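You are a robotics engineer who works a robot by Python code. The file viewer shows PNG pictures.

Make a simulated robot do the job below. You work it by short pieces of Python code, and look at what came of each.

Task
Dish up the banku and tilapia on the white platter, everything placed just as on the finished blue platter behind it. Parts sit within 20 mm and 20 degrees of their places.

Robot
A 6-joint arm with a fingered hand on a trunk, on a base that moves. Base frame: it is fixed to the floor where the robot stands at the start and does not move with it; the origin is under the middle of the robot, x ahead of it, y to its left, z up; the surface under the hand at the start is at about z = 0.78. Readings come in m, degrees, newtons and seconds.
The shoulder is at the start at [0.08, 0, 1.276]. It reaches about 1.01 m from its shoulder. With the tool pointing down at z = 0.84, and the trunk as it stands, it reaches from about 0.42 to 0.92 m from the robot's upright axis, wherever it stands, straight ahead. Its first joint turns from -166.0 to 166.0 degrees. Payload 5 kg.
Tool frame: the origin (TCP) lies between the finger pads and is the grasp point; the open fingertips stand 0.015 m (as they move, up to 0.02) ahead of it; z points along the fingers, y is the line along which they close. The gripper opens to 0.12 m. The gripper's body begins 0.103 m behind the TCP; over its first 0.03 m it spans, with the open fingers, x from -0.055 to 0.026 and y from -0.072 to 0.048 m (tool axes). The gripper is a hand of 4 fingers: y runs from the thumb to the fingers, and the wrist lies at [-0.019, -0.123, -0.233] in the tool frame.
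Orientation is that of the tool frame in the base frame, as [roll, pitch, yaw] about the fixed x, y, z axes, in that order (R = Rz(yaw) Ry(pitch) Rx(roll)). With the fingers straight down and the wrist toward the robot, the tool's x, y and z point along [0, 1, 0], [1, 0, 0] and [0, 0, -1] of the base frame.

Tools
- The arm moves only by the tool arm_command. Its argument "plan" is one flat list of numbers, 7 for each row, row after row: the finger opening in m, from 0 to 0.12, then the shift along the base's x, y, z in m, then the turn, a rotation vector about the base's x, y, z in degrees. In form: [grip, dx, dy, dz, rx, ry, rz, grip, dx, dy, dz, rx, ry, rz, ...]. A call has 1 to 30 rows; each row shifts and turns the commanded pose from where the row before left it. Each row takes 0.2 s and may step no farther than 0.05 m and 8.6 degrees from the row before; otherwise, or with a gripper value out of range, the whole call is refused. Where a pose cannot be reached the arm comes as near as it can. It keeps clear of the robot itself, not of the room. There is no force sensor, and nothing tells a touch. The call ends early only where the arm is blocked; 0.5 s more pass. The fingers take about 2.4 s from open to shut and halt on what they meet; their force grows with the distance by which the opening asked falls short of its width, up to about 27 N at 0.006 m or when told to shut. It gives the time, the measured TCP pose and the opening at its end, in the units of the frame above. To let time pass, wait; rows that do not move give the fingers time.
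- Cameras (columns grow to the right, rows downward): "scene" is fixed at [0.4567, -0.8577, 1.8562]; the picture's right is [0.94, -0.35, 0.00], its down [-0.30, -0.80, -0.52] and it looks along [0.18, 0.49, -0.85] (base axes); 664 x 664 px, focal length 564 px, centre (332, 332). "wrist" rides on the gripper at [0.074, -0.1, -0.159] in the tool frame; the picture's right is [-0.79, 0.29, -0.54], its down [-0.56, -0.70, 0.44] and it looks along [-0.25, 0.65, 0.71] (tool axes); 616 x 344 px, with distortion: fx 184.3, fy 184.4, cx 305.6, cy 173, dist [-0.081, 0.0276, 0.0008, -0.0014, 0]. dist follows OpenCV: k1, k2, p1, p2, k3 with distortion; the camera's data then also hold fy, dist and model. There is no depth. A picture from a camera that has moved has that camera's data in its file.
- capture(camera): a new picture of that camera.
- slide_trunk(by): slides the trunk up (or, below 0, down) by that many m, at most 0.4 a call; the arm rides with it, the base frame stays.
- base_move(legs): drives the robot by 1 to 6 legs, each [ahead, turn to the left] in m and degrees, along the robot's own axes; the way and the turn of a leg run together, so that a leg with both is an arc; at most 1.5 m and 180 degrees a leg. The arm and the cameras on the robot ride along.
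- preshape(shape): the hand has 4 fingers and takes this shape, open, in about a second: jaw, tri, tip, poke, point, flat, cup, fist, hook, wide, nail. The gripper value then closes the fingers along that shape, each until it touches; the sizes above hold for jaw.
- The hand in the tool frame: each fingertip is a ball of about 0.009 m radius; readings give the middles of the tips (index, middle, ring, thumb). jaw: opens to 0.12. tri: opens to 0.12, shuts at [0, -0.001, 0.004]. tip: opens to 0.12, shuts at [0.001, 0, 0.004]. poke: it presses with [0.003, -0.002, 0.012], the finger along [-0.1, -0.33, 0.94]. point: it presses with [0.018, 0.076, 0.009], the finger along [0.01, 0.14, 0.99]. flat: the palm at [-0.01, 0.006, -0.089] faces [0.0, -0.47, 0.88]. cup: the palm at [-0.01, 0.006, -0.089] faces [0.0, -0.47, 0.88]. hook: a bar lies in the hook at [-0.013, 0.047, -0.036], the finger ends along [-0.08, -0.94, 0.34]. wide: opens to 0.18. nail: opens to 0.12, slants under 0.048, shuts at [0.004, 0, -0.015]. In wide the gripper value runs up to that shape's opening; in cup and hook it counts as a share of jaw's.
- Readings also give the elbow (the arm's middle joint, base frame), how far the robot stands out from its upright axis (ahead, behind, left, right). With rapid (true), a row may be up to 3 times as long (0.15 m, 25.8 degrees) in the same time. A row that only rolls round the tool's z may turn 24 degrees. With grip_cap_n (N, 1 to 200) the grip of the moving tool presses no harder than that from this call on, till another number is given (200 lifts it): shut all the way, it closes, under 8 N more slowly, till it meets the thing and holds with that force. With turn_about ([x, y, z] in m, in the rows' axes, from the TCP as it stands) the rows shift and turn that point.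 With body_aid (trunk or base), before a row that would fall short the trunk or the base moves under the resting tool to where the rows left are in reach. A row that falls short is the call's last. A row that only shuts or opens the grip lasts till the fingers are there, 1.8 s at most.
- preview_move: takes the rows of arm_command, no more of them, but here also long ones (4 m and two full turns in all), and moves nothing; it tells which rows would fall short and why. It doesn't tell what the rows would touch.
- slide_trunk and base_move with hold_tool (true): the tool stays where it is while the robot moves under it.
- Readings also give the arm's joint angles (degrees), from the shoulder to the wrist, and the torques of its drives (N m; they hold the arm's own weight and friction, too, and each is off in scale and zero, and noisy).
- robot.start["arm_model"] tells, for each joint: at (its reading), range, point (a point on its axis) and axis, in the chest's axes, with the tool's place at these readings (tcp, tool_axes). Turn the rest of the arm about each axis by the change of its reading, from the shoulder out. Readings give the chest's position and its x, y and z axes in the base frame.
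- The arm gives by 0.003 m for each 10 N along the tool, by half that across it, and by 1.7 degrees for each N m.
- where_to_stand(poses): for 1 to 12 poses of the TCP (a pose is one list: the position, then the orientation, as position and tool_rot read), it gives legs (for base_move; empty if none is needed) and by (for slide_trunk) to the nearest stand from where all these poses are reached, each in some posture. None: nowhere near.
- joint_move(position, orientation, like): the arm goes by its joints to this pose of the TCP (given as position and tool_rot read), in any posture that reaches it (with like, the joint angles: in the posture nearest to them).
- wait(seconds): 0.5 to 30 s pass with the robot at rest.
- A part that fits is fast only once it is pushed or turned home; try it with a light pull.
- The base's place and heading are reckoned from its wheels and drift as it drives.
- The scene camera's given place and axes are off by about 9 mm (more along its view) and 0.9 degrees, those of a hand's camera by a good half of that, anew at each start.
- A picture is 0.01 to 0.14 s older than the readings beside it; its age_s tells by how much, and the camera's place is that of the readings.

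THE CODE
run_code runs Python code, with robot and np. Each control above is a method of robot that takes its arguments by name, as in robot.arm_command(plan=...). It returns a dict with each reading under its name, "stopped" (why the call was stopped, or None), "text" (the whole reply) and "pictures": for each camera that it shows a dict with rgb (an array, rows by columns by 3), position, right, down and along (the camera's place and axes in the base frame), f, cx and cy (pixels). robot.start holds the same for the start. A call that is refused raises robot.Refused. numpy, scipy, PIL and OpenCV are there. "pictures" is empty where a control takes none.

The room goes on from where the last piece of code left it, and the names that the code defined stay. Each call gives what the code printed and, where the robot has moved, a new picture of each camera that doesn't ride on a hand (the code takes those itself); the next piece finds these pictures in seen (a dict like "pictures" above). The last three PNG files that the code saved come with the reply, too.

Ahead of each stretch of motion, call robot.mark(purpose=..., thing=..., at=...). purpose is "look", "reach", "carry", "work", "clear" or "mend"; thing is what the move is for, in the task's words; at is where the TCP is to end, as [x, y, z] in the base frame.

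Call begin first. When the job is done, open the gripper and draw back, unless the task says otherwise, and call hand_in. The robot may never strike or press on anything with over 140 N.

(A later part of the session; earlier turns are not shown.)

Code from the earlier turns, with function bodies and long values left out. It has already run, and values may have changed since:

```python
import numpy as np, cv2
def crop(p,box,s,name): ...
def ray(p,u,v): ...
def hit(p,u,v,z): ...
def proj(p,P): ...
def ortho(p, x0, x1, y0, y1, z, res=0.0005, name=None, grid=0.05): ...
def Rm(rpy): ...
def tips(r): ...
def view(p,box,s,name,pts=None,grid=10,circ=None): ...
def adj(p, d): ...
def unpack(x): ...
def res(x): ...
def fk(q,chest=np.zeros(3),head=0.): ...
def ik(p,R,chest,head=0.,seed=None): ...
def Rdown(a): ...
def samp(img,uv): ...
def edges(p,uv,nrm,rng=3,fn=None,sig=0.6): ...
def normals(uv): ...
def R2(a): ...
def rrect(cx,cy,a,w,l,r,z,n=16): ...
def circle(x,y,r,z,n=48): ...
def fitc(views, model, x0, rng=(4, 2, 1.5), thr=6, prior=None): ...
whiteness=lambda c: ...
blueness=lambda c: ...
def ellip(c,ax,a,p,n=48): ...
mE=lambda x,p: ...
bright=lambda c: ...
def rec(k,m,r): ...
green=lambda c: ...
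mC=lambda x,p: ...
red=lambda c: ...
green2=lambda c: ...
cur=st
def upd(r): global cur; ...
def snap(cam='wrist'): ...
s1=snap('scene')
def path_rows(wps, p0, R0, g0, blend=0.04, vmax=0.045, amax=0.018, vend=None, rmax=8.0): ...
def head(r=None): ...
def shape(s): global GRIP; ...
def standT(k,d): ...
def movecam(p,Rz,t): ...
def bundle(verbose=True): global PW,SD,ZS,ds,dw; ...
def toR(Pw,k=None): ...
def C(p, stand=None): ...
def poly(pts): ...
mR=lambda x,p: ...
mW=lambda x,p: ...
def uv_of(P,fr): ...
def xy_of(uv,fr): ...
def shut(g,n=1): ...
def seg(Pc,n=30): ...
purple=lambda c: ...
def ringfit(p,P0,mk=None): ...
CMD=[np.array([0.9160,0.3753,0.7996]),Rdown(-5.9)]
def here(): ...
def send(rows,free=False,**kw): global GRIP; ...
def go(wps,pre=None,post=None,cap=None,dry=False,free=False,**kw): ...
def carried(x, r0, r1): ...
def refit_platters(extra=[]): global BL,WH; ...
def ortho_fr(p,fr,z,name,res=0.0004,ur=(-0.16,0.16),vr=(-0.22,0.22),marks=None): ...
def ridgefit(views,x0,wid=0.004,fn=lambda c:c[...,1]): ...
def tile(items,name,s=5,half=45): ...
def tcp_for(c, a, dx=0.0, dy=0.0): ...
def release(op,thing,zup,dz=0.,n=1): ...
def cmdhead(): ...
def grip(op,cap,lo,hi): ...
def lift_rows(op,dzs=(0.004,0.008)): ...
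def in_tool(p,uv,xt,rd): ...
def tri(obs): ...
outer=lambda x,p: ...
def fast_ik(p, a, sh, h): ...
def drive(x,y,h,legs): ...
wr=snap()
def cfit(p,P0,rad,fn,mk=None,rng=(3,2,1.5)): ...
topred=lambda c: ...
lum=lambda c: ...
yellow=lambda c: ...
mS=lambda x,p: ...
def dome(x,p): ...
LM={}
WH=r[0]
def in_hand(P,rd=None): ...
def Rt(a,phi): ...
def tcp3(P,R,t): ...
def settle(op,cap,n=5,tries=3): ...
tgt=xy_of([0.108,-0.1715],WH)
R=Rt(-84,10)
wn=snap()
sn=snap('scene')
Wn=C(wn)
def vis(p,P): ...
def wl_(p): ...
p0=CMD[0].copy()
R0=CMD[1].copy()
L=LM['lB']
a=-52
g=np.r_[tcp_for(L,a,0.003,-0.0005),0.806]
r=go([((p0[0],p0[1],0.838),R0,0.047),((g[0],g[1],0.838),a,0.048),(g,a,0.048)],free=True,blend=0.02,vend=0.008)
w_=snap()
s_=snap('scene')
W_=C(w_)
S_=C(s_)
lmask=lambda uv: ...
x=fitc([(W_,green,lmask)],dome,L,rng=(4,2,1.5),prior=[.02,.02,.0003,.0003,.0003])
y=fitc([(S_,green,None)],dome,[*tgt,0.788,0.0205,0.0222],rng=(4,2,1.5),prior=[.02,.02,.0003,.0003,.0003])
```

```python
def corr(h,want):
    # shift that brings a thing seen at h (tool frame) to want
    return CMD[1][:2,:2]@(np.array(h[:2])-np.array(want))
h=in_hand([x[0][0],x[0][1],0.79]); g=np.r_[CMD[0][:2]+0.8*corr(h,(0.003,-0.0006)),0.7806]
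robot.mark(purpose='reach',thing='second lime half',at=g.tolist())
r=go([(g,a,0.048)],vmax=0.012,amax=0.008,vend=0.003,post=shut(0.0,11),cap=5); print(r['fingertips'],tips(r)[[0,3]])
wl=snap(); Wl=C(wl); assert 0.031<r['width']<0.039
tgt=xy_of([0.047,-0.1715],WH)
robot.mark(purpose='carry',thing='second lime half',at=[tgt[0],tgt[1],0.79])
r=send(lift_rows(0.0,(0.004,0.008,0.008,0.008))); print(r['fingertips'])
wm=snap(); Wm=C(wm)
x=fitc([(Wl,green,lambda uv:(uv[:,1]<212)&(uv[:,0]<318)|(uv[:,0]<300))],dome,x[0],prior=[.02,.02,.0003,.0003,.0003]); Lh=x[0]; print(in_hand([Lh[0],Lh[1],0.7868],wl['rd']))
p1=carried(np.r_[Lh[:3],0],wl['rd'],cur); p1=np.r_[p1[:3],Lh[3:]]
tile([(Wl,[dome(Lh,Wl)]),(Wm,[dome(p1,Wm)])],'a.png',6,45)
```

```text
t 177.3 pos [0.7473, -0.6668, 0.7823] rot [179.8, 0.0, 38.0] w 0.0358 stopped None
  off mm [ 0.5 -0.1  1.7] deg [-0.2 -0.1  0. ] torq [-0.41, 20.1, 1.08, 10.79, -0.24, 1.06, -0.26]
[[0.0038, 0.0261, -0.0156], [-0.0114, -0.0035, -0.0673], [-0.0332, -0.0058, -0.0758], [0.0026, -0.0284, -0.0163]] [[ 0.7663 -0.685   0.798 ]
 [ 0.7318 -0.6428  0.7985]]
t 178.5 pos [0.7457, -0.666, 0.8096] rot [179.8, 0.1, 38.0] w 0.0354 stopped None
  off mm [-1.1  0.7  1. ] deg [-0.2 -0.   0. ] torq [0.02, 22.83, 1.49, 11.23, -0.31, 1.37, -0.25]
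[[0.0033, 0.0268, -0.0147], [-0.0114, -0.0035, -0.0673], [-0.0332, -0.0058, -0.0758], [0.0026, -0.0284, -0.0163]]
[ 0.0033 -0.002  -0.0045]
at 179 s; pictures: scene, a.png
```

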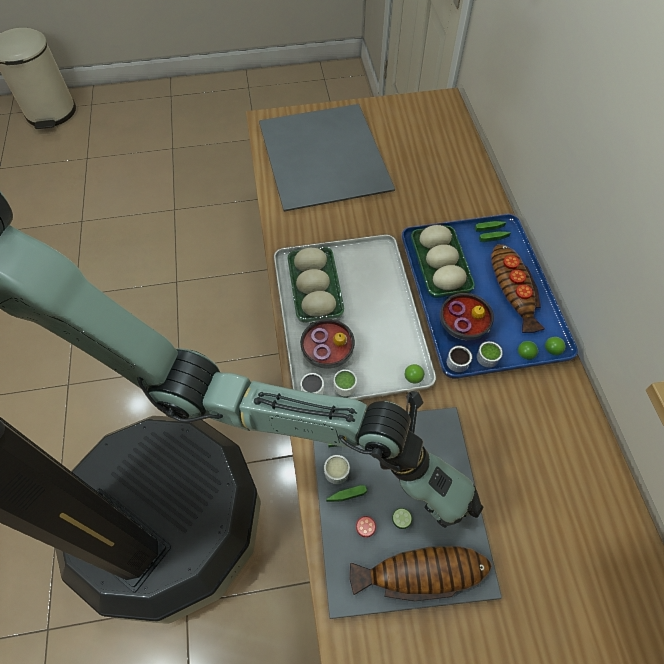

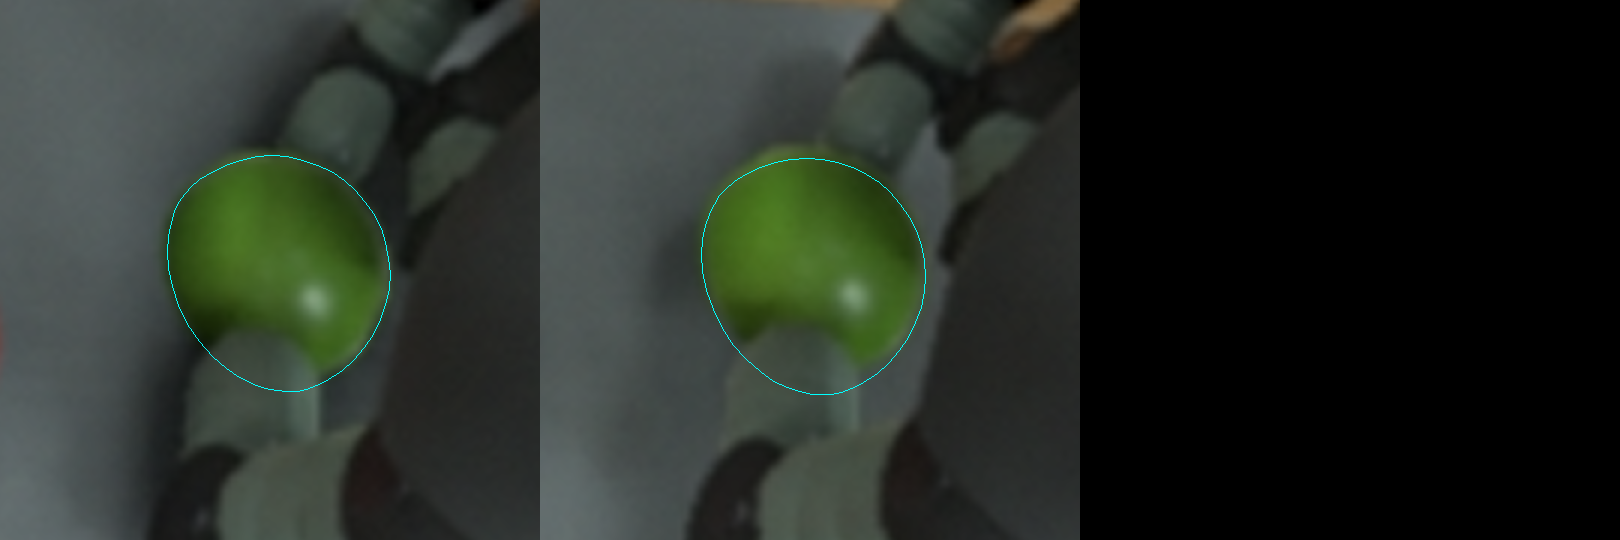

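```python
p0=CMD[0].copy(); R=Rt(-84,10); g=tcp3([*tgt,0.7915],R,[0.0033,-0.001,-0.0045])
robot.mark(purpose='carry',thing='second lime half',at=g.tolist())
r=go([((p0[0],p0[1],0.828),cmdhead(),0),((g[0],g[1],0.828),R,0),(g,R,0)],vmax=0.038,amax=0.01,vend=0.003,blend=0.02); print(r['fingertips'],tips(r)[[0,3]])
assert 0.031<r['width']<0.039
wn=snap(); Wn=C(wn)
view(Wn,(180,100,430,344),4,'a.png',circ=[wl_(Wn),dome([*tgt,0.795,0.021,0.022],Wn)],grid=0)
robot.mark(purpose='clear',thing='second lime half',at=[float(CMD[0][0]),float(CMD[0][1]),0.845])
r=send([[0.047,0,0,0.001,0,0,0]]+shut(0.047,2),grip_cap_n=9)
okA=np.array([0.6408,-0.4898]); p0=CMD[0].copy(); R0=CMD[1].copy(); a=-87.8
robot.mark(purpose='reach',thing='first okra',at=[okA[0],okA[1],0.802])
r=go([((p0[0],p0[1],0.845),R0,0.047),((okA[0],okA[1],0.862),a,0.047)],free=True,blend=0.025)
shape('tri')
r=go([((okA[0],okA[1],0.84),a,0.03)],vmax=0.003,post=shut(0.03),free=True); print(r['fingertips'])
w_=snap(); s_=snap('scene'); W_=C(w_); S_=C(s_)
def okra(x,p):
    o=np.array([(0.0453,0),(0.0178,0.0078),(-0.0242,0.0078),(-0.0342,0.0047),(-0.0342,-0.0047),(-0.0242,-0.0078),(0.0178,-0.0078)])
    o=seg(o,7)@R2(x[2]).T+x[:2]; return proj(p,np.c_[o,np.full(len(o),x[3])])
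view(W_,(200,100,430,344),4,'b.png',proj(W_,tips(cur)),circ=[okra(np.array([*okA,182.2,0.8005]),W_)],grid=0)
```

```text
t 182.1 pos [0.759, -0.3938, 0.7885] rot [170.2, 0.2, 6.2] w 0.0345 stopped None
  off mm [0.6 0.1 1.3] deg [0.2 0.2 0.2] torq [0.5, 17.9, 1.09, 10.55, -1.61, 0.57, -0.24]
[[0.0029, 0.0264, -0.0152], [-0.011, -0.0027, -0.0678], [-0.0332, -0.0058, -0.0758], [0.0035, -0.0288, -0.0161]] [[ 0.7645 -0.4168  0.808 ]
 [ 0.7592 -0.3625  0.7995]]
t 183.2 pos [0.759, -0.3939, 0.7888] rot [170.2, 0.1, 6.2] w 0.0473 stopped None
  off mm [ 0.6 -0.   0.6] deg [0.2 0.1 0.2] torq [-0.15, 18.11, 0.99, 10.38, -1.72, 0.51, -0.16]
t 185.3 pos [0.6395, -0.4911, 0.8618] rot [179.7, 0.0, 2.0] w 0.0464 stopped None
  off mm [-1.3 -1.3 -0.2] deg [-0.3 -0.  -0.2] torq [-0.34, 15.24, 1.21, 10.29, -1.11, 0.97, -0.16]
t 186.2 pos [0.6399, -0.4907, 0.8615] rot [179.9, 0.0, 2.2] w 0.1153 stopped None
[[0.0097, 0.0656, 0.0044], [-0.0124, 0.0628, 0.0062], [-0.0334, -0.0087, -0.0652], [0.0021, -0.0692, 0.0026]]
t 188.5 pos [0.6425, -0.4897, 0.841] rot [179.9, 0.0, 2.2] w 0.0347 stopped None
  off mm [1.7 0.1 1. ] deg [-0.1 -0.  -0. ] torq [0.31, 13.12, 1.17, 9.93, -1.15, 0.81, -0.24]
[[0.0114, 0.0225, 0.0054], [-0.0106, 0.0238, 0.0031], [-0.033, -0.0077, -0.0658], [0.0, -0.028, 0.0026]]
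at 188 s; pictures: scene, a.png, b.png
```

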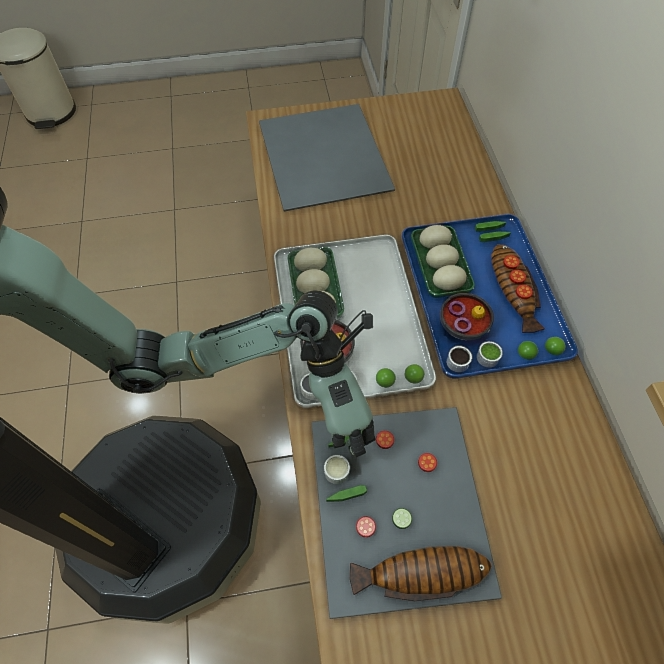

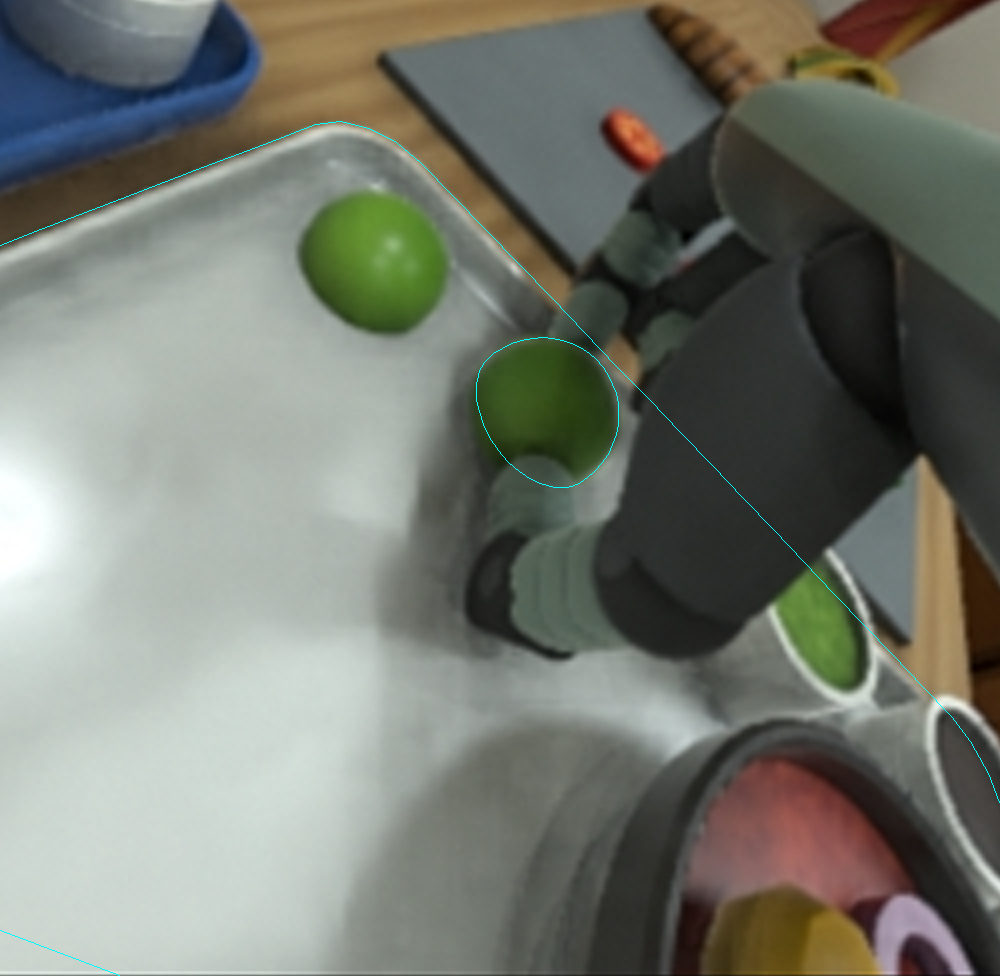

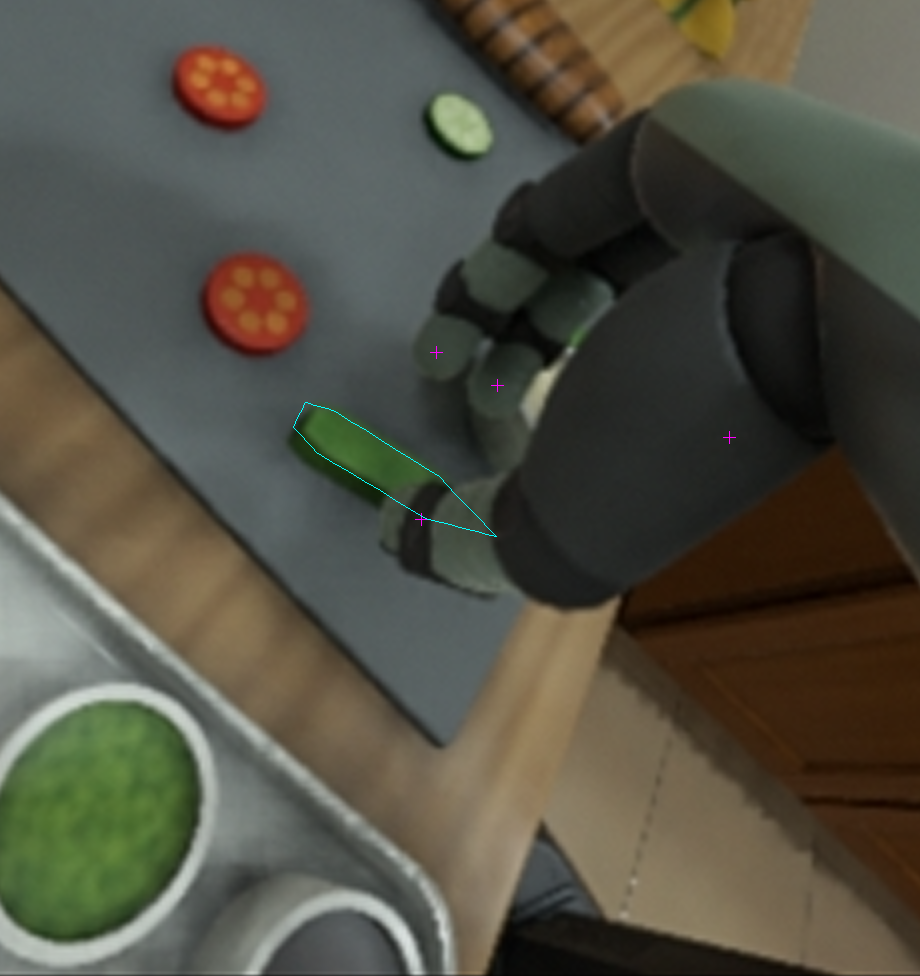

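```python
g=np.array([0.644,-0.4900,0.8022])
robot.mark(purpose='reach',thing='first okra',at=g.tolist())
r=go([(g,a,0.028)],vmax=0.014,amax=0.008,vend=0.003,post=shut(0.0,9),cap=5); print(r['fingertips'],tips(r))
wl=snap(); Wl=C(wl); assert 0.008<r['width']<0.018
tgt=xy_of([0.0725,0.181],WH)
robot.mark(purpose='carry',thing='first okra',at=[tgt[0],tgt[1],0.805])
r=send(lift_rows(0.0,(0.004,0.008,0.008,0.008))); print(r['fingertips'])
wm=snap(); sm=snap('scene'); Wm=C(wm); Sm=C(sm)
o0=np.array([*okA,0.8005,182.2]); o1=carried(o0,wl['rd'],cur)
tile([(Wl,[okra(o0[[0,1,3,2]],Wl)]),(Wm,[okra(o1[[0,1,3,2]],Wm)]),(Sm,[okra(o1[[0,1,3,2]],Sm)])],'a.png',4.5,50)
```

```text
t 192.5 pos [0.6449, -0.4894, 0.8031] rot [-180.0, -0.1, 2.2] w 0.0114 stopped None
  off mm [0.9 0.6 0.9] deg [ 0.  -0.1 -0. ] torq [0.78, 12.57, 0.56, 10.0, -1.21, 0.69, -0.19]
[[0.011, 0.0126, 0.0044], [-0.0122, 0.0138, 0.0055], [-0.033, -0.0058, -0.0762], [0.0006, -0.0191, 0.0038]] [[ 0.6564 -0.5016  0.7987]
 [ 0.6332 -0.5037  0.7976]
 [ 0.6116 -0.4849  0.8792]
 [ 0.6448 -0.4703  0.7993]]
t 193.7 pos [0.6445, -0.489, 0.8296] rot [179.7, 0.0, 2.1] w 0.0114 stopped None
  off mm [ 0.5  1.  -0.6] deg [-0.3 -0.  -0.1] torq [0.18, 14.15, 1.05, 10.29, -1.31, 0.97, -0.24]
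[[0.011, 0.0126, 0.0044], [-0.0122, 0.0138, 0.0055], [-0.033, -0.0058, -0.0762], [0.0004, -0.0179, 0.004]]
at 194 s; pictures: scene, a.png
```

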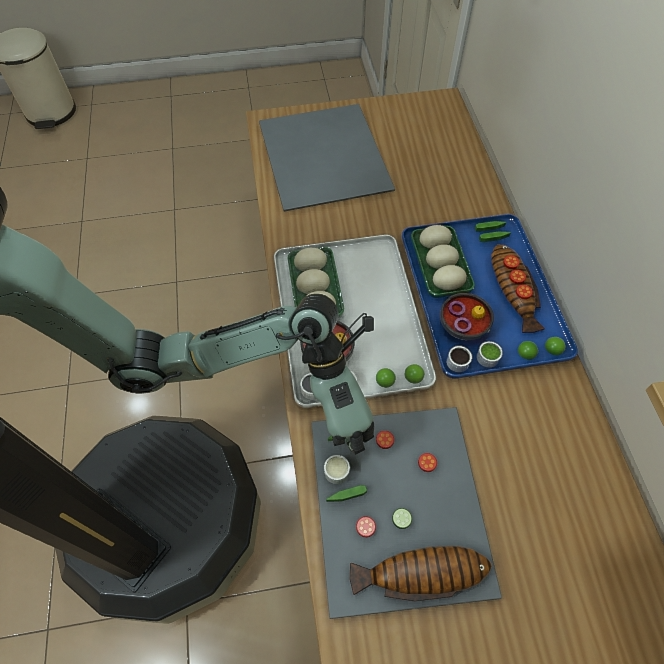

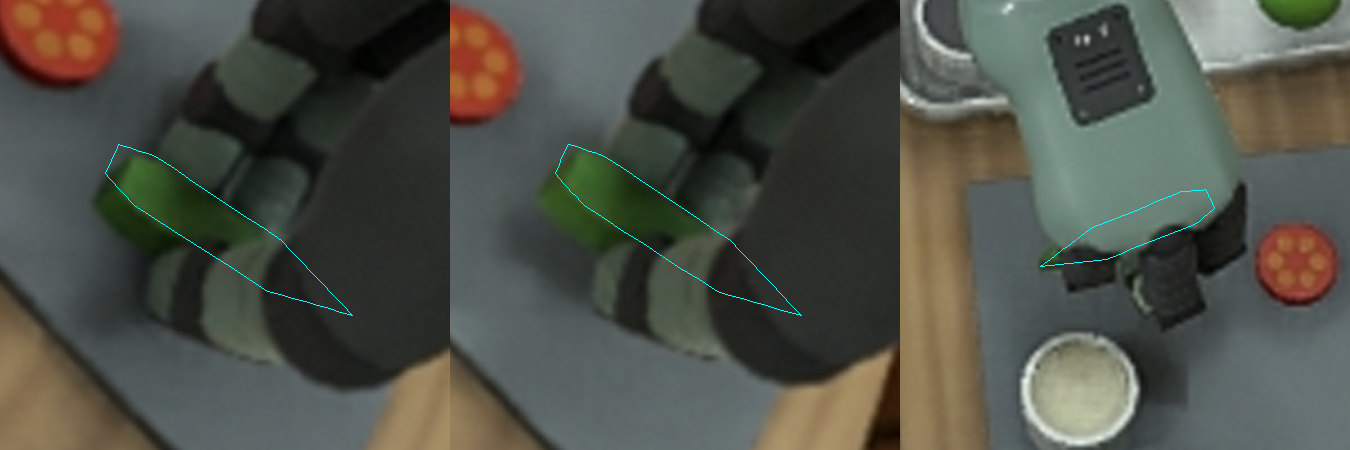

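```python
S1=C(s1); refW=WH.copy()
r=fitc([(S1,blueness,None)],mW,[*xy_of([0.316,0.0135],WH),WH[2],0.3,0.42,0.7984],prior=[.1,.1,10,.1,.1,.0001]); BL=r[0]; print(BL)
BLc=BL.copy(); BLc[:2]=xy_of([(BL[3]-WH[3])/2,(BL[4]-WH[4])/2],BL)
topg=lambda c:c[...,1]-0.6*c[...,2]
for v in(0.184,0.150):
    x=fitc([(S1,topg,None)],okra,[*xy_of([0.073,v],BLc),BLc[2],0.798],rng=(2,1.5),prior=[.02,.02,20,.0001]); print(uv_of(x[0],BLc),x[0][2]-BLc[2])
tgt=xy_of([0.072,0.1815],WH); p0=CMD[0].copy(); R=Rt(WH[2]+90,17); g=tcp3([*tgt,0.7907],R,[-0.005,-0.002,0.016]); print(g)
robot.mark(purpose='carry',thing='first okra',at=g.tolist())
mid=(p0+g)/2
r=go([((p0[0]+0.01,p0[1]+0.01,0.868),cmdhead()+5,0),((mid[0],mid[1],0.872),Rt(-4,0),0),((g[0],g[1],0.85),R,0),(g,R,0)],vmax=0.045,amax=0.014,vend=0.0035,blend=0.03,rmax=8.3); print(r['fingertips'],r['joint angles'],[uv_of(t,WH) for t in tips(r)],tips(r)[:,2])
wn=snap(); sn=snap('scene'); Wn=C(wn); Sn=C(sn)
view(Wn,(180,80,430,324),4,'a.png',circ=[wl_(Wn),okra(np.array([*xy_of([0.072,0.1775],WH),WH[2],0.804]),Wn)],grid=0)
```

```text
[  1.0619  -0.2627 -10.9515   0.3012   0.4232   0.7984]
[0.0725 0.1842] -0.15144487676119667
[0.0728 0.1499] -0.2549237333394405
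[ 0.8481 -0.0518  0.8066]
t 200.1 pos [0.8493, -0.0508, 0.8059] rot [162.8, 0.2, 169.1] w 0.0119 stopped None
  off mm [ 1.1  1.  -0.7] deg [ 0.2 -0.2  0.1] torq [-0.39, 24.18, 0.53, 10.1, 1.52, 0.01, -0.14]
[[0.011, 0.0126, 0.0044], [-0.0119, 0.0131, 0.0036], [-0.033, -0.0058, -0.0762], [0.0004, -0.018, 0.0025]] [34.8, 43.3, 0.0, 40.0, 54.8, -77.4, -89.5] [array([0.0569, 0.1933]), array([0.0798, 0.1936]), array([0.1008, 0.1519]), array([0.0676, 0.1635])] [0.8054 0.8064 0.8771 0.7982]
at 200 s; pictures: scene, a.png
```

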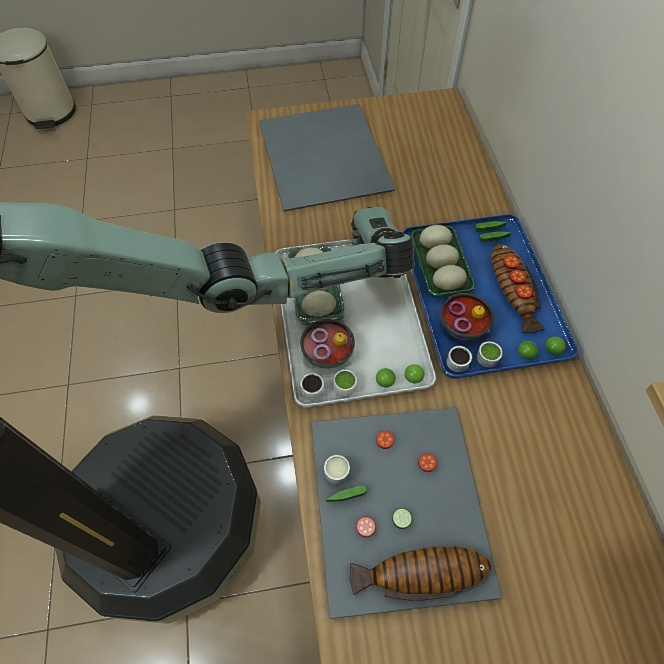

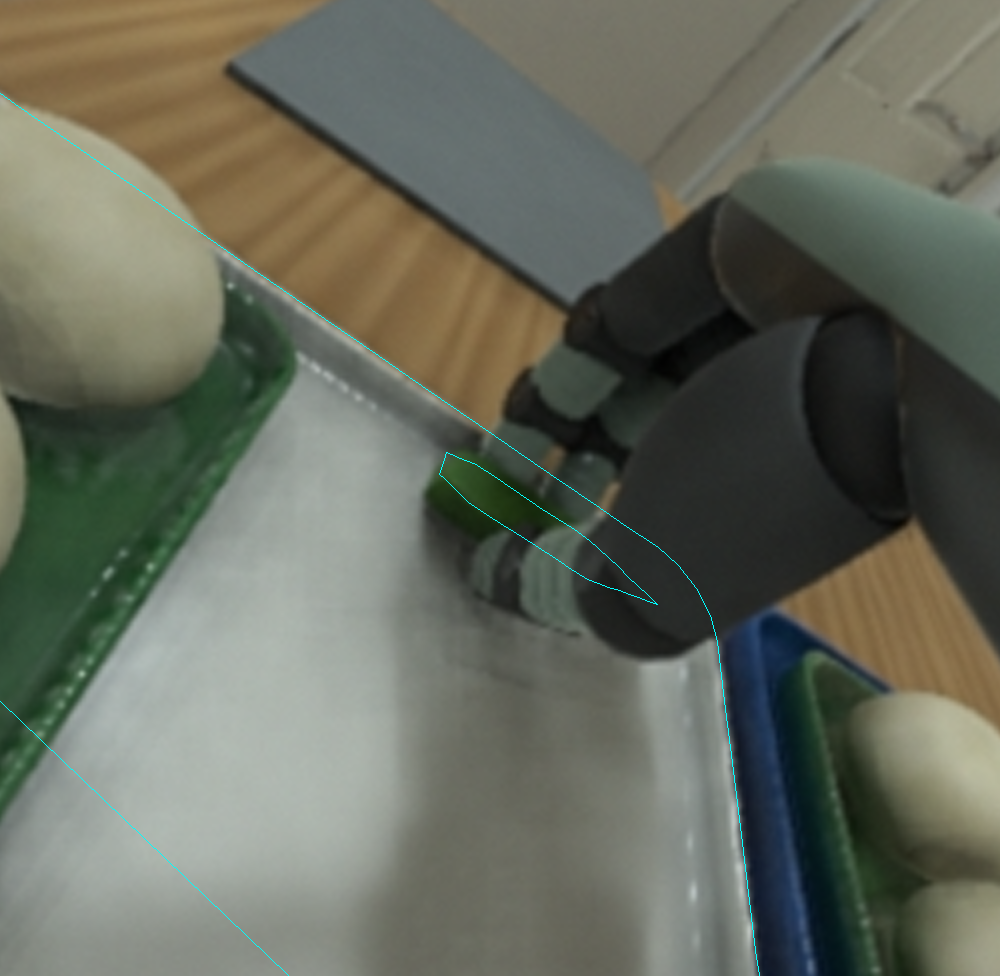

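```python
robot.mark(purpose='clear',thing='first okra',at=[float(CMD[0][0]),float(CMD[0][1]),0.85])
r=send([[0.022,0,0,0,0,0,0]]+shut(0.022,1),grip_cap_n=9)
p0=CMD[0].copy(); R0=CMD[1].copy(); a=-111.7; okB=np.array([0.6001,-0.5927]); gp=np.array([0.619,-0.5943])
g=np.r_[tcp_for(gp,a,0,-0.004),0.838]; mid=(p0+g)/2
robot.mark(purpose='reach',thing='second okra',at=[g[0],g[1],0.802])
r=go([((p0[0],p0[1],0.85),R0,0.022),((mid[0],mid[1],0.875),Rt(-10,0),0.028),((g[0],g[1],0.865),a+4,0.03),(g,a,0.03)],free=True,blend=0.03,rmax=8.3,vend=0.008); print(r['fingertips'],r['joint angles'])
w_=snap(); s_=snap('scene'); W_=C(w_); S_=C(s_)
y=fitc([(S_,topg,None)],okra,[*tgt,WH[2],0.798],rng=(3,2,1.5),prior=[.02,.02,20,.0001]); print(uv_of(y[0],WH),y[0][2]-WH[2])
cc=toR(PW['cc']); print('cup in hand',in_hand(cc))
view(W_,(220,110,420,344),4,'a.png',proj(W_,tips(cur)),circ=[okra(np.array([*okB,175.3,0.8005]),W_),mC([*cc,0.0243],W_)],grid=0)
view(S_,(330,215,430,295),8,'b.png',circ=[okra(y[0],S_)],grid=0)
```

```text
t 201.4 pos [0.8483, -0.0506, 0.8073] rot [162.8, 0.2, 169.1] w 0.0225 stopped None
  off mm [0.1 1.2 0.7] deg [ 0.2 -0.2  0.1] torq [0.13, 22.48, 0.87, 9.24, 1.02, 0.05, -0.14]
t 207.6 pos [0.6177, -0.5993, 0.8378] rot [179.9, 0.0, -21.6] w 0.0287 stopped None
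  off mm [ 0.2 -1.3 -0.3] deg [-0.1  0.   0.1] torq [-0.53, 16.9, 1.37, 10.11, -1.27, 0.82, -0.3]
[[0.0112, 0.0229, 0.0049], [-0.0121, 0.0237, 0.0051], [-0.0332, -0.0085, -0.0665], [-0.0014, -0.0253, 0.0029]] [62.6, 21.4, 0.0, 91.1, -38.1, -104.1, 71.1]
[0.0745 0.1831] 3.0624446420403197
cup in hand [-0.0437 -0.0425  0.0191]
at 208 s; pictures: scene, a.png, b.png
```

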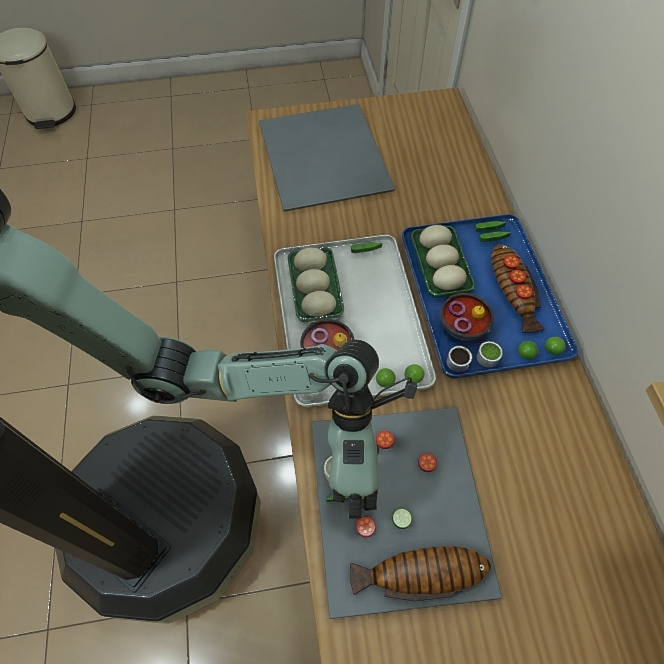

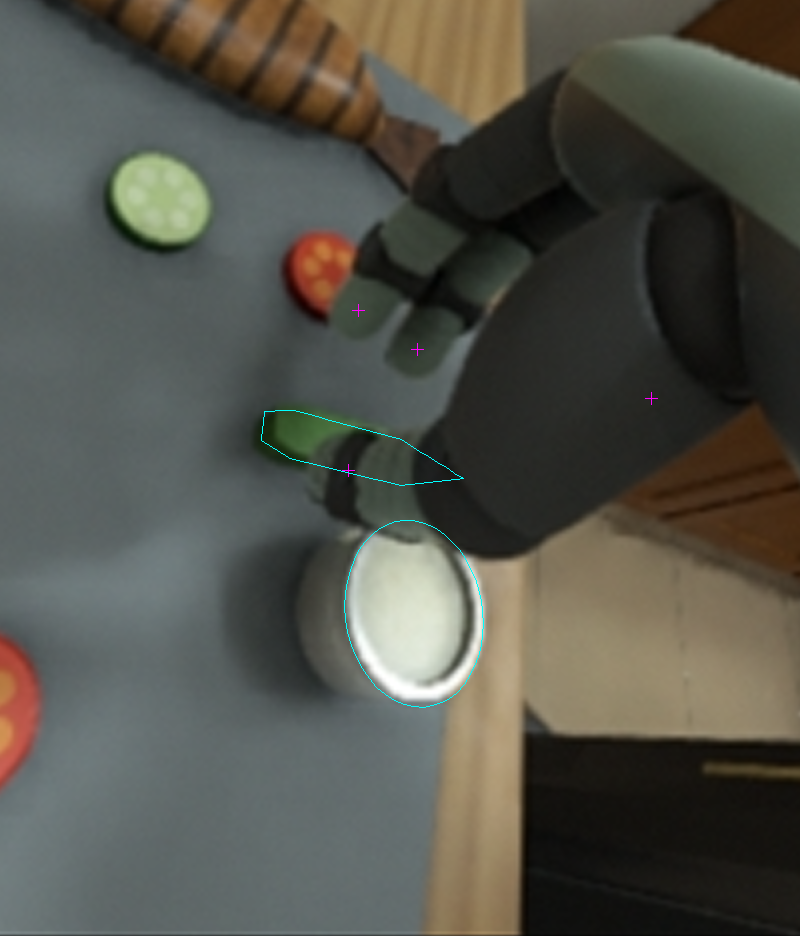

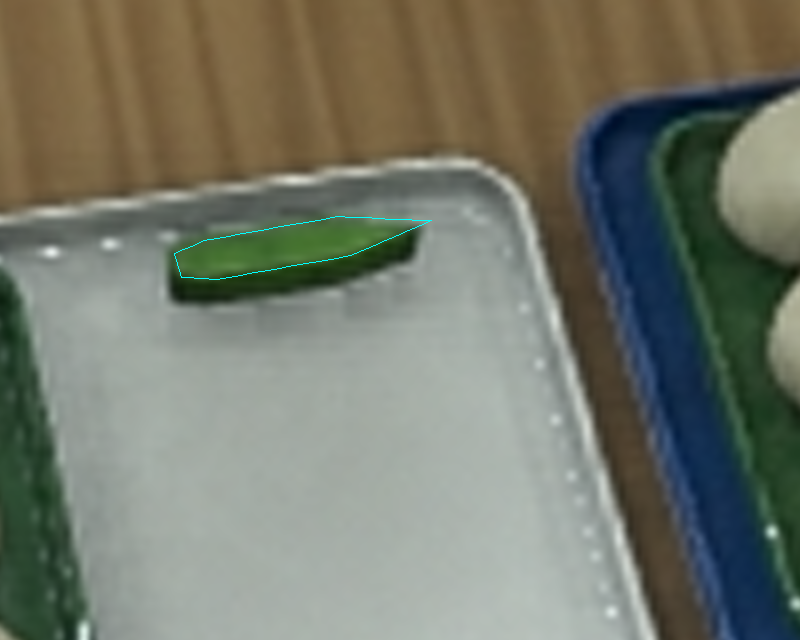

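```python
g=np.r_[CMD[0][:2],0.8022]
robot.mark(purpose='reach',thing='second okra',at=g.tolist())
r=go([(g,a,0.03)],vmax=0.012,amax=0.008,vend=0.003,post=shut(0.0,11),cap=5); print(r['fingertips'],tips(r))
wl=snap(); Wl=C(wl); assert 0.006<r['width']<0.018
tgt=xy_of([0.072,0.1485],WH)
robot.mark(purpose='carry',thing='second okra',at=[tgt[0],tgt[1],0.805])
r=send(lift_rows(0.0,(0.004,0.008,0.008,0.008))); print(r['fingertips'])
wm=snap(); sm=snap('scene'); Wm=C(wm); Sm=C(sm)
def okra_h(t,yaw,rd):
    R=Rm(rd['tool_rot']); P=np.array(rd['position'])+R@np.array(t); return np.array([P[0],P[1],head(rd)-90+yaw,P[2]])
tile([(Wl,[okra(okra_h([-0.019,-0.002,0.0025],0,wl['rd']),Wl)]),(Wm,[okra(okra_h([-0.019,-0.002,0.0025],0,cur),Wm)]),(Sm,[okra(okra_h([-0.019,-0.002,0.0025],0,cur),Sm),mC([*cc,0.0243],Sm)])],'a.png',5.5,40)
```

```text
t 211.3 pos [0.6188, -0.5991, 0.8038] rot [179.8, 0.0, -21.6] w 0.0113 stopped None
  off mm [ 1.2 -0.7  1.6] deg [-0.2  0.1  0.1] torq [0.16, 15.53, 0.78, 9.5, -1.23, 0.47, -0.35]
[[0.0117, 0.0114, 0.0048], [-0.0113, 0.0131, 0.0054], [-0.0326, -0.0062, -0.0766], [-0.0003, -0.0189, 0.0036]] [[ 0.6255 -0.614   0.799 ]
 [ 0.6035 -0.6071  0.7984]
 [ 0.5909 -0.5811  0.8804]
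 [ 0.6255 -0.5814  0.8001]]
t 212.5 pos [0.6175, -0.5976, 0.8296] rot [179.9, 0.0, -21.6] w 0.0111 stopped None
  off mm [-0.1  0.8 -0.6] deg [-0.1  0.   0.1] torq [0.22, 17.59, 0.79, 9.97, -1.41, 0.63, -0.24]
[[0.0117, 0.0114, 0.0048], [-0.0113, 0.0131, 0.0054], [-0.0326, -0.0062, -0.0766], [-0.0003, -0.0189, 0.0036]]
at 212 s; pictures: scene, a.png
```

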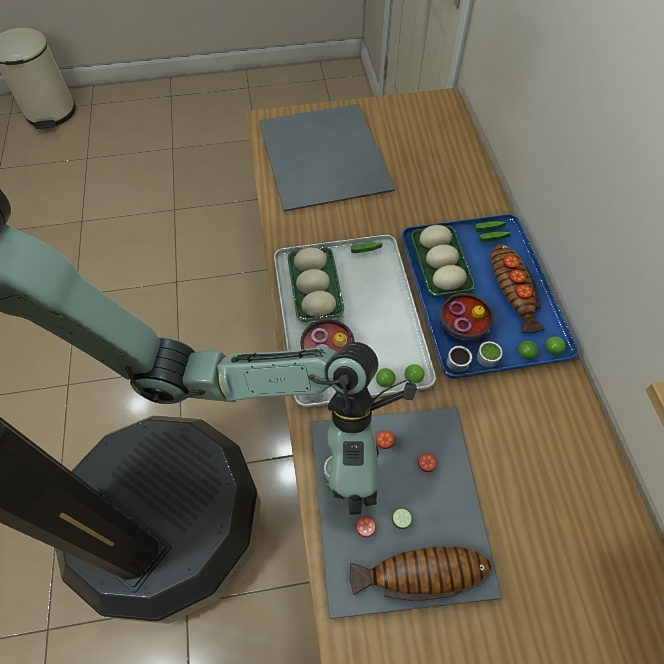

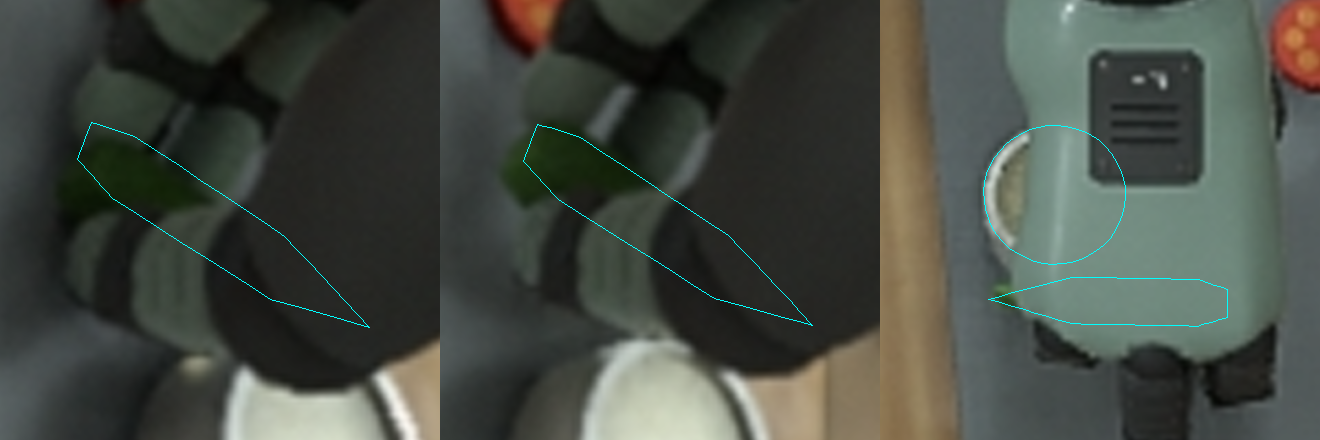

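```python
tgt=xy_of([0.0722,0.149],WH); p0=CMD[0].copy(); R=Rt(WH[2]+89,17); g=tcp3([*tgt,0.7905],R,[-0.019,-0.002,0.0162]); print(g)
robot.mark(purpose='carry',thing='second okra',at=g.tolist())
mid=(p0+g)/2
r=go([((p0[0]+0.005,p0[1]+0.003,0.866),cmdhead()+6,0),((mid[0],mid[1],0.875),Rt(-15,0),0),((g[0],g[1],0.85),R,0),(g,R,0)],vmax=0.045,amax=0.016,vend=0.0035,blend=0.03,rmax=8.3); print(r['fingertips'],r['joint angles'],[uv_of(t,WH) for t in tips(r)],tips(r)[:,2])
wn=snap(); sn=snap('scene'); Wn=C(wn); Sn=C(sn)
view(Wn,(180,80,430,324),4,'a.png',circ=[okra(np.array([*xy_of([0.072,0.145],WH),WH[2],0.804]),Wn)],grid=0)
ortho(C(s1),0.52,0.82,-0.85,-0.68,0.80,0.0003,'b.png',0.02)
ortho(C(wr),0.52,0.82,-0.85,-0.68,0.80,0.0003,'c.png',0.02);
```

```text
[ 0.8284 -0.0808  0.8066]
t 218.9 pos [0.8277, -0.0811, 0.8137] rot [163.0, -0.2, 167.8] w 0.0095 stopped None
t 219.6 pos [0.8289, -0.0807, 0.8072] rot [163.0, -0.2, 167.8] w 0.0095 stopped None
  off mm [0.6 0.1 0.7] deg [ 0.   0.2 -0.2] torq [-0.13, 22.75, 0.43, 10.27, 1.54, 0.24, -0.25]
[[0.0117, 0.0114, 0.0048], [-0.0108, 0.0117, 0.0046], [-0.0334, -0.0064, -0.0762], [0.0003, -0.0181, 0.0045]] [37.4, 37.8, 0.0, 50.5, 53.8, -81.7, -85.8] [array([0.0422, 0.1592]), array([0.0647, 0.159 ]), array([0.0867, 0.1176]), array([0.053 , 0.1307])] [0.806  0.8062 0.8781 0.7976]
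at 220 s; pictures: scene, a.png, b.png, c.png
```

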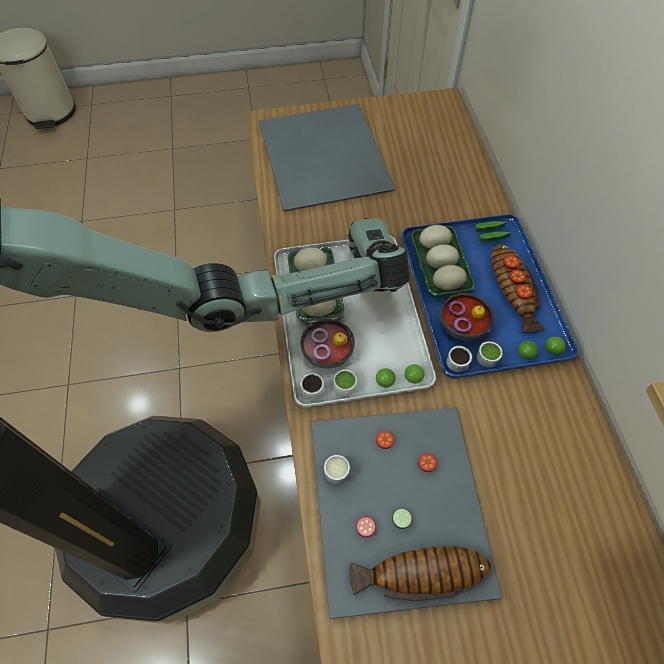

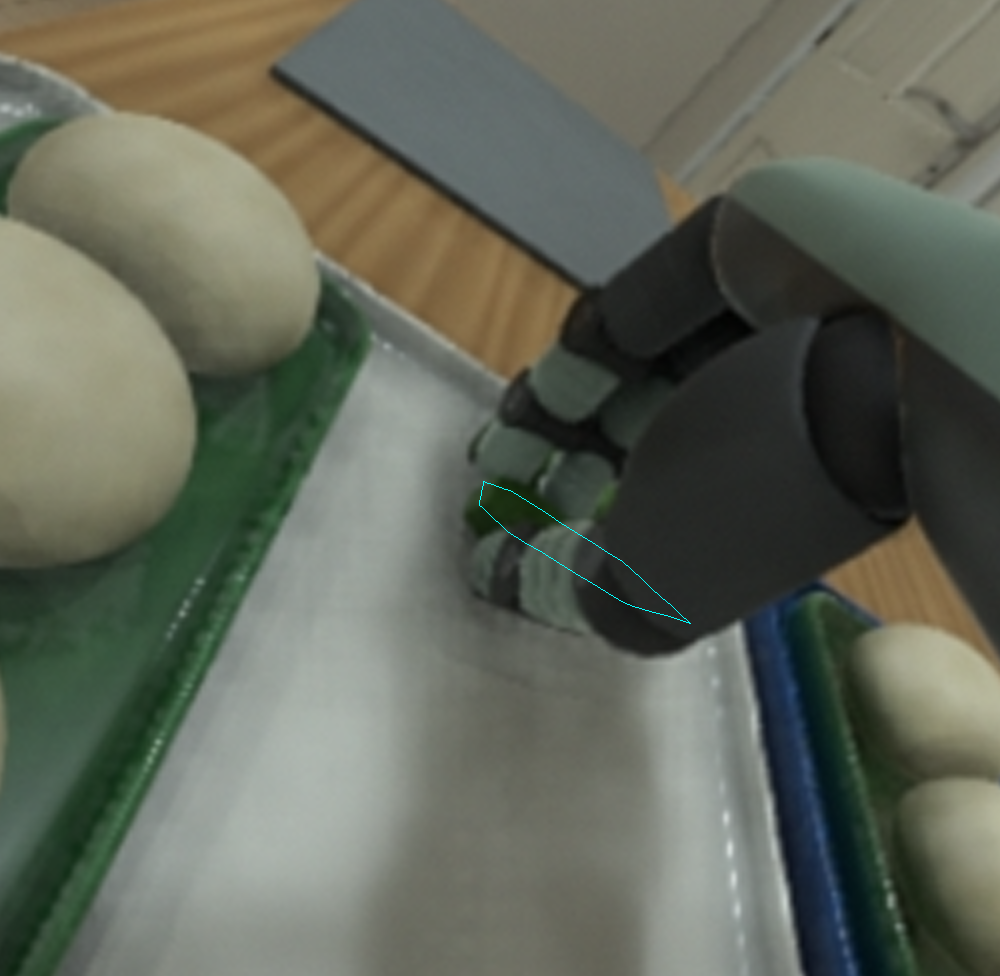

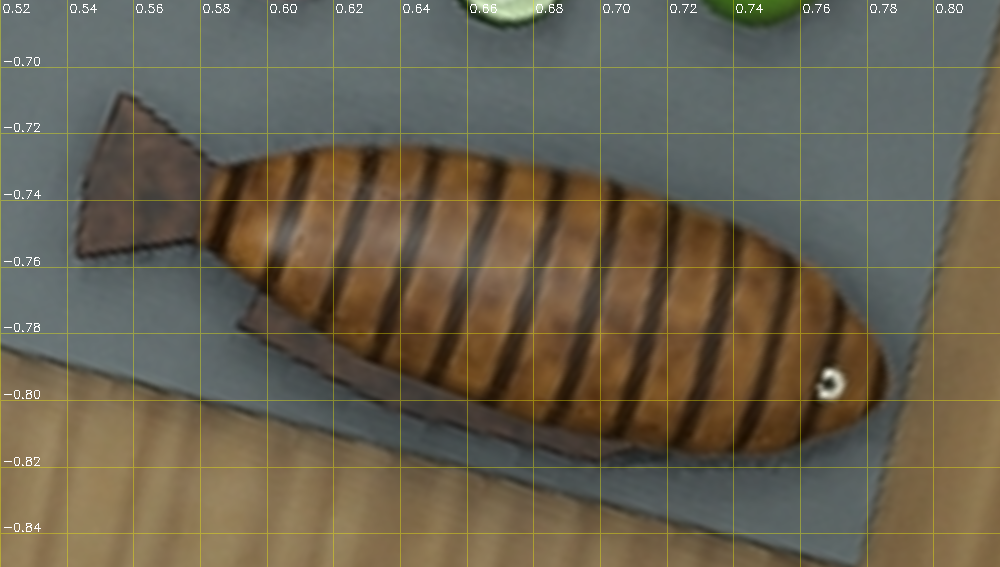

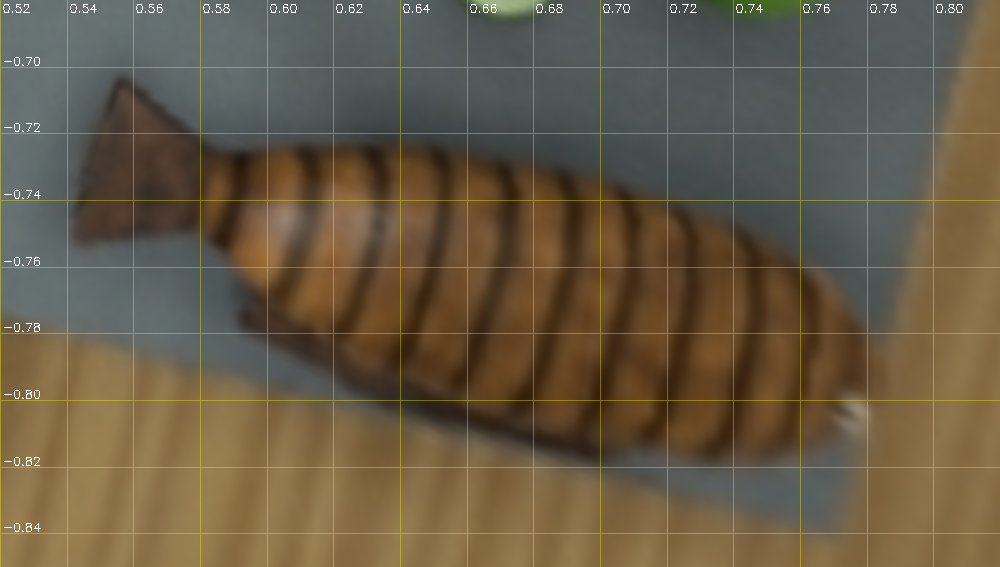

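```python
robot.mark(purpose='clear',thing='second okra',at=[float(CMD[0][0]),float(CMD[0][1]),0.85])
r=send([[0.022,0,0,0,0,0,0]]+shut(0.022,1),grip_cap_n=9)
fdir=np.array([np.cos(np.radians(-15)),np.sin(np.radians(-15))]); fc=np.array([0.550,-0.7325])+0.145*fdir; print(fc)
p0=CMD[0].copy(); R0=CMD[1].copy(); a=-105; g=np.r_[tcp_for(fc,a,0,-0.003),0.845]; mid=(p0+g)/2
robot.mark(purpose='reach',thing='tilapia',at=[g[0],g[1],0.803])
r=go([((p0[0],p0[1],0.85),R0,0.022),((mid[0],mid[1],0.885),Rt(-12,0),0.07),((g[0],g[1],0.875),a+5,0.108),(g,a,0.108)],free=True,blend=0.03,rmax=8.3,vend=0.012); print(r['fingertips'],r['joint angles'])
w_=snap(); s_=snap('scene'); W_=C(w_); S_=C(s_)
for v in(0.183,0.149):
    y=fitc([(S_,topg,None)],okra,[*xy_of([0.073,v],WH),WH[2],0.798],rng=(3,2,1.5),prior=[.02,.02,20,.0001]); print(uv_of(y[0],WH),y[0][2]-WH[2])
ortho(W_,0.52,0.82,-0.85,-0.68,0.80,0.0003,'a.png',0.02)
view(W_,(170,80,420,344),3.6,'b.png',proj(W_,tips(cur)),grid=0)
view(S_,(330,215,430,295),8,'c.png',grid=0)
```

```text
t 221.1 pos [0.8283, -0.08, 0.8077] rot [163.1, -0.2, 167.8] w 0.0245 stopped None
  off mm [-0.   0.8  1.2] deg [-0.1  0.2 -0.2] torq [0.21, 21.57, 1.16, 10.36, 1.1, 0.24, -0.2]
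[ 0.6901 -0.77  ]
t 227.0 pos [0.6887, -0.7739, 0.8463] rot [179.8, 0.1, -14.9] w 0.1093 stopped None
  off mm [-0.5 -1.   1.2] deg [-0.2  0.1  0.1] torq [0.55, 26.12, 0.94, 11.07, -1.41, 0.76, -0.15]
[[0.0118, 0.0628, 0.0047], [-0.0108, 0.0625, 0.0049], [-0.0331, -0.0077, -0.0645], [-0.0004, -0.0638, 0.0038]] [73.5, 44.9, 0.0, 51.5, -34.0, -81.1, 66.8]
[0.0746 0.1835] 2.5055415726590198
[0.0733 0.15  ] -3.006617689366447
at 227 s; pictures: scene, a.png, b.png, c.png
```

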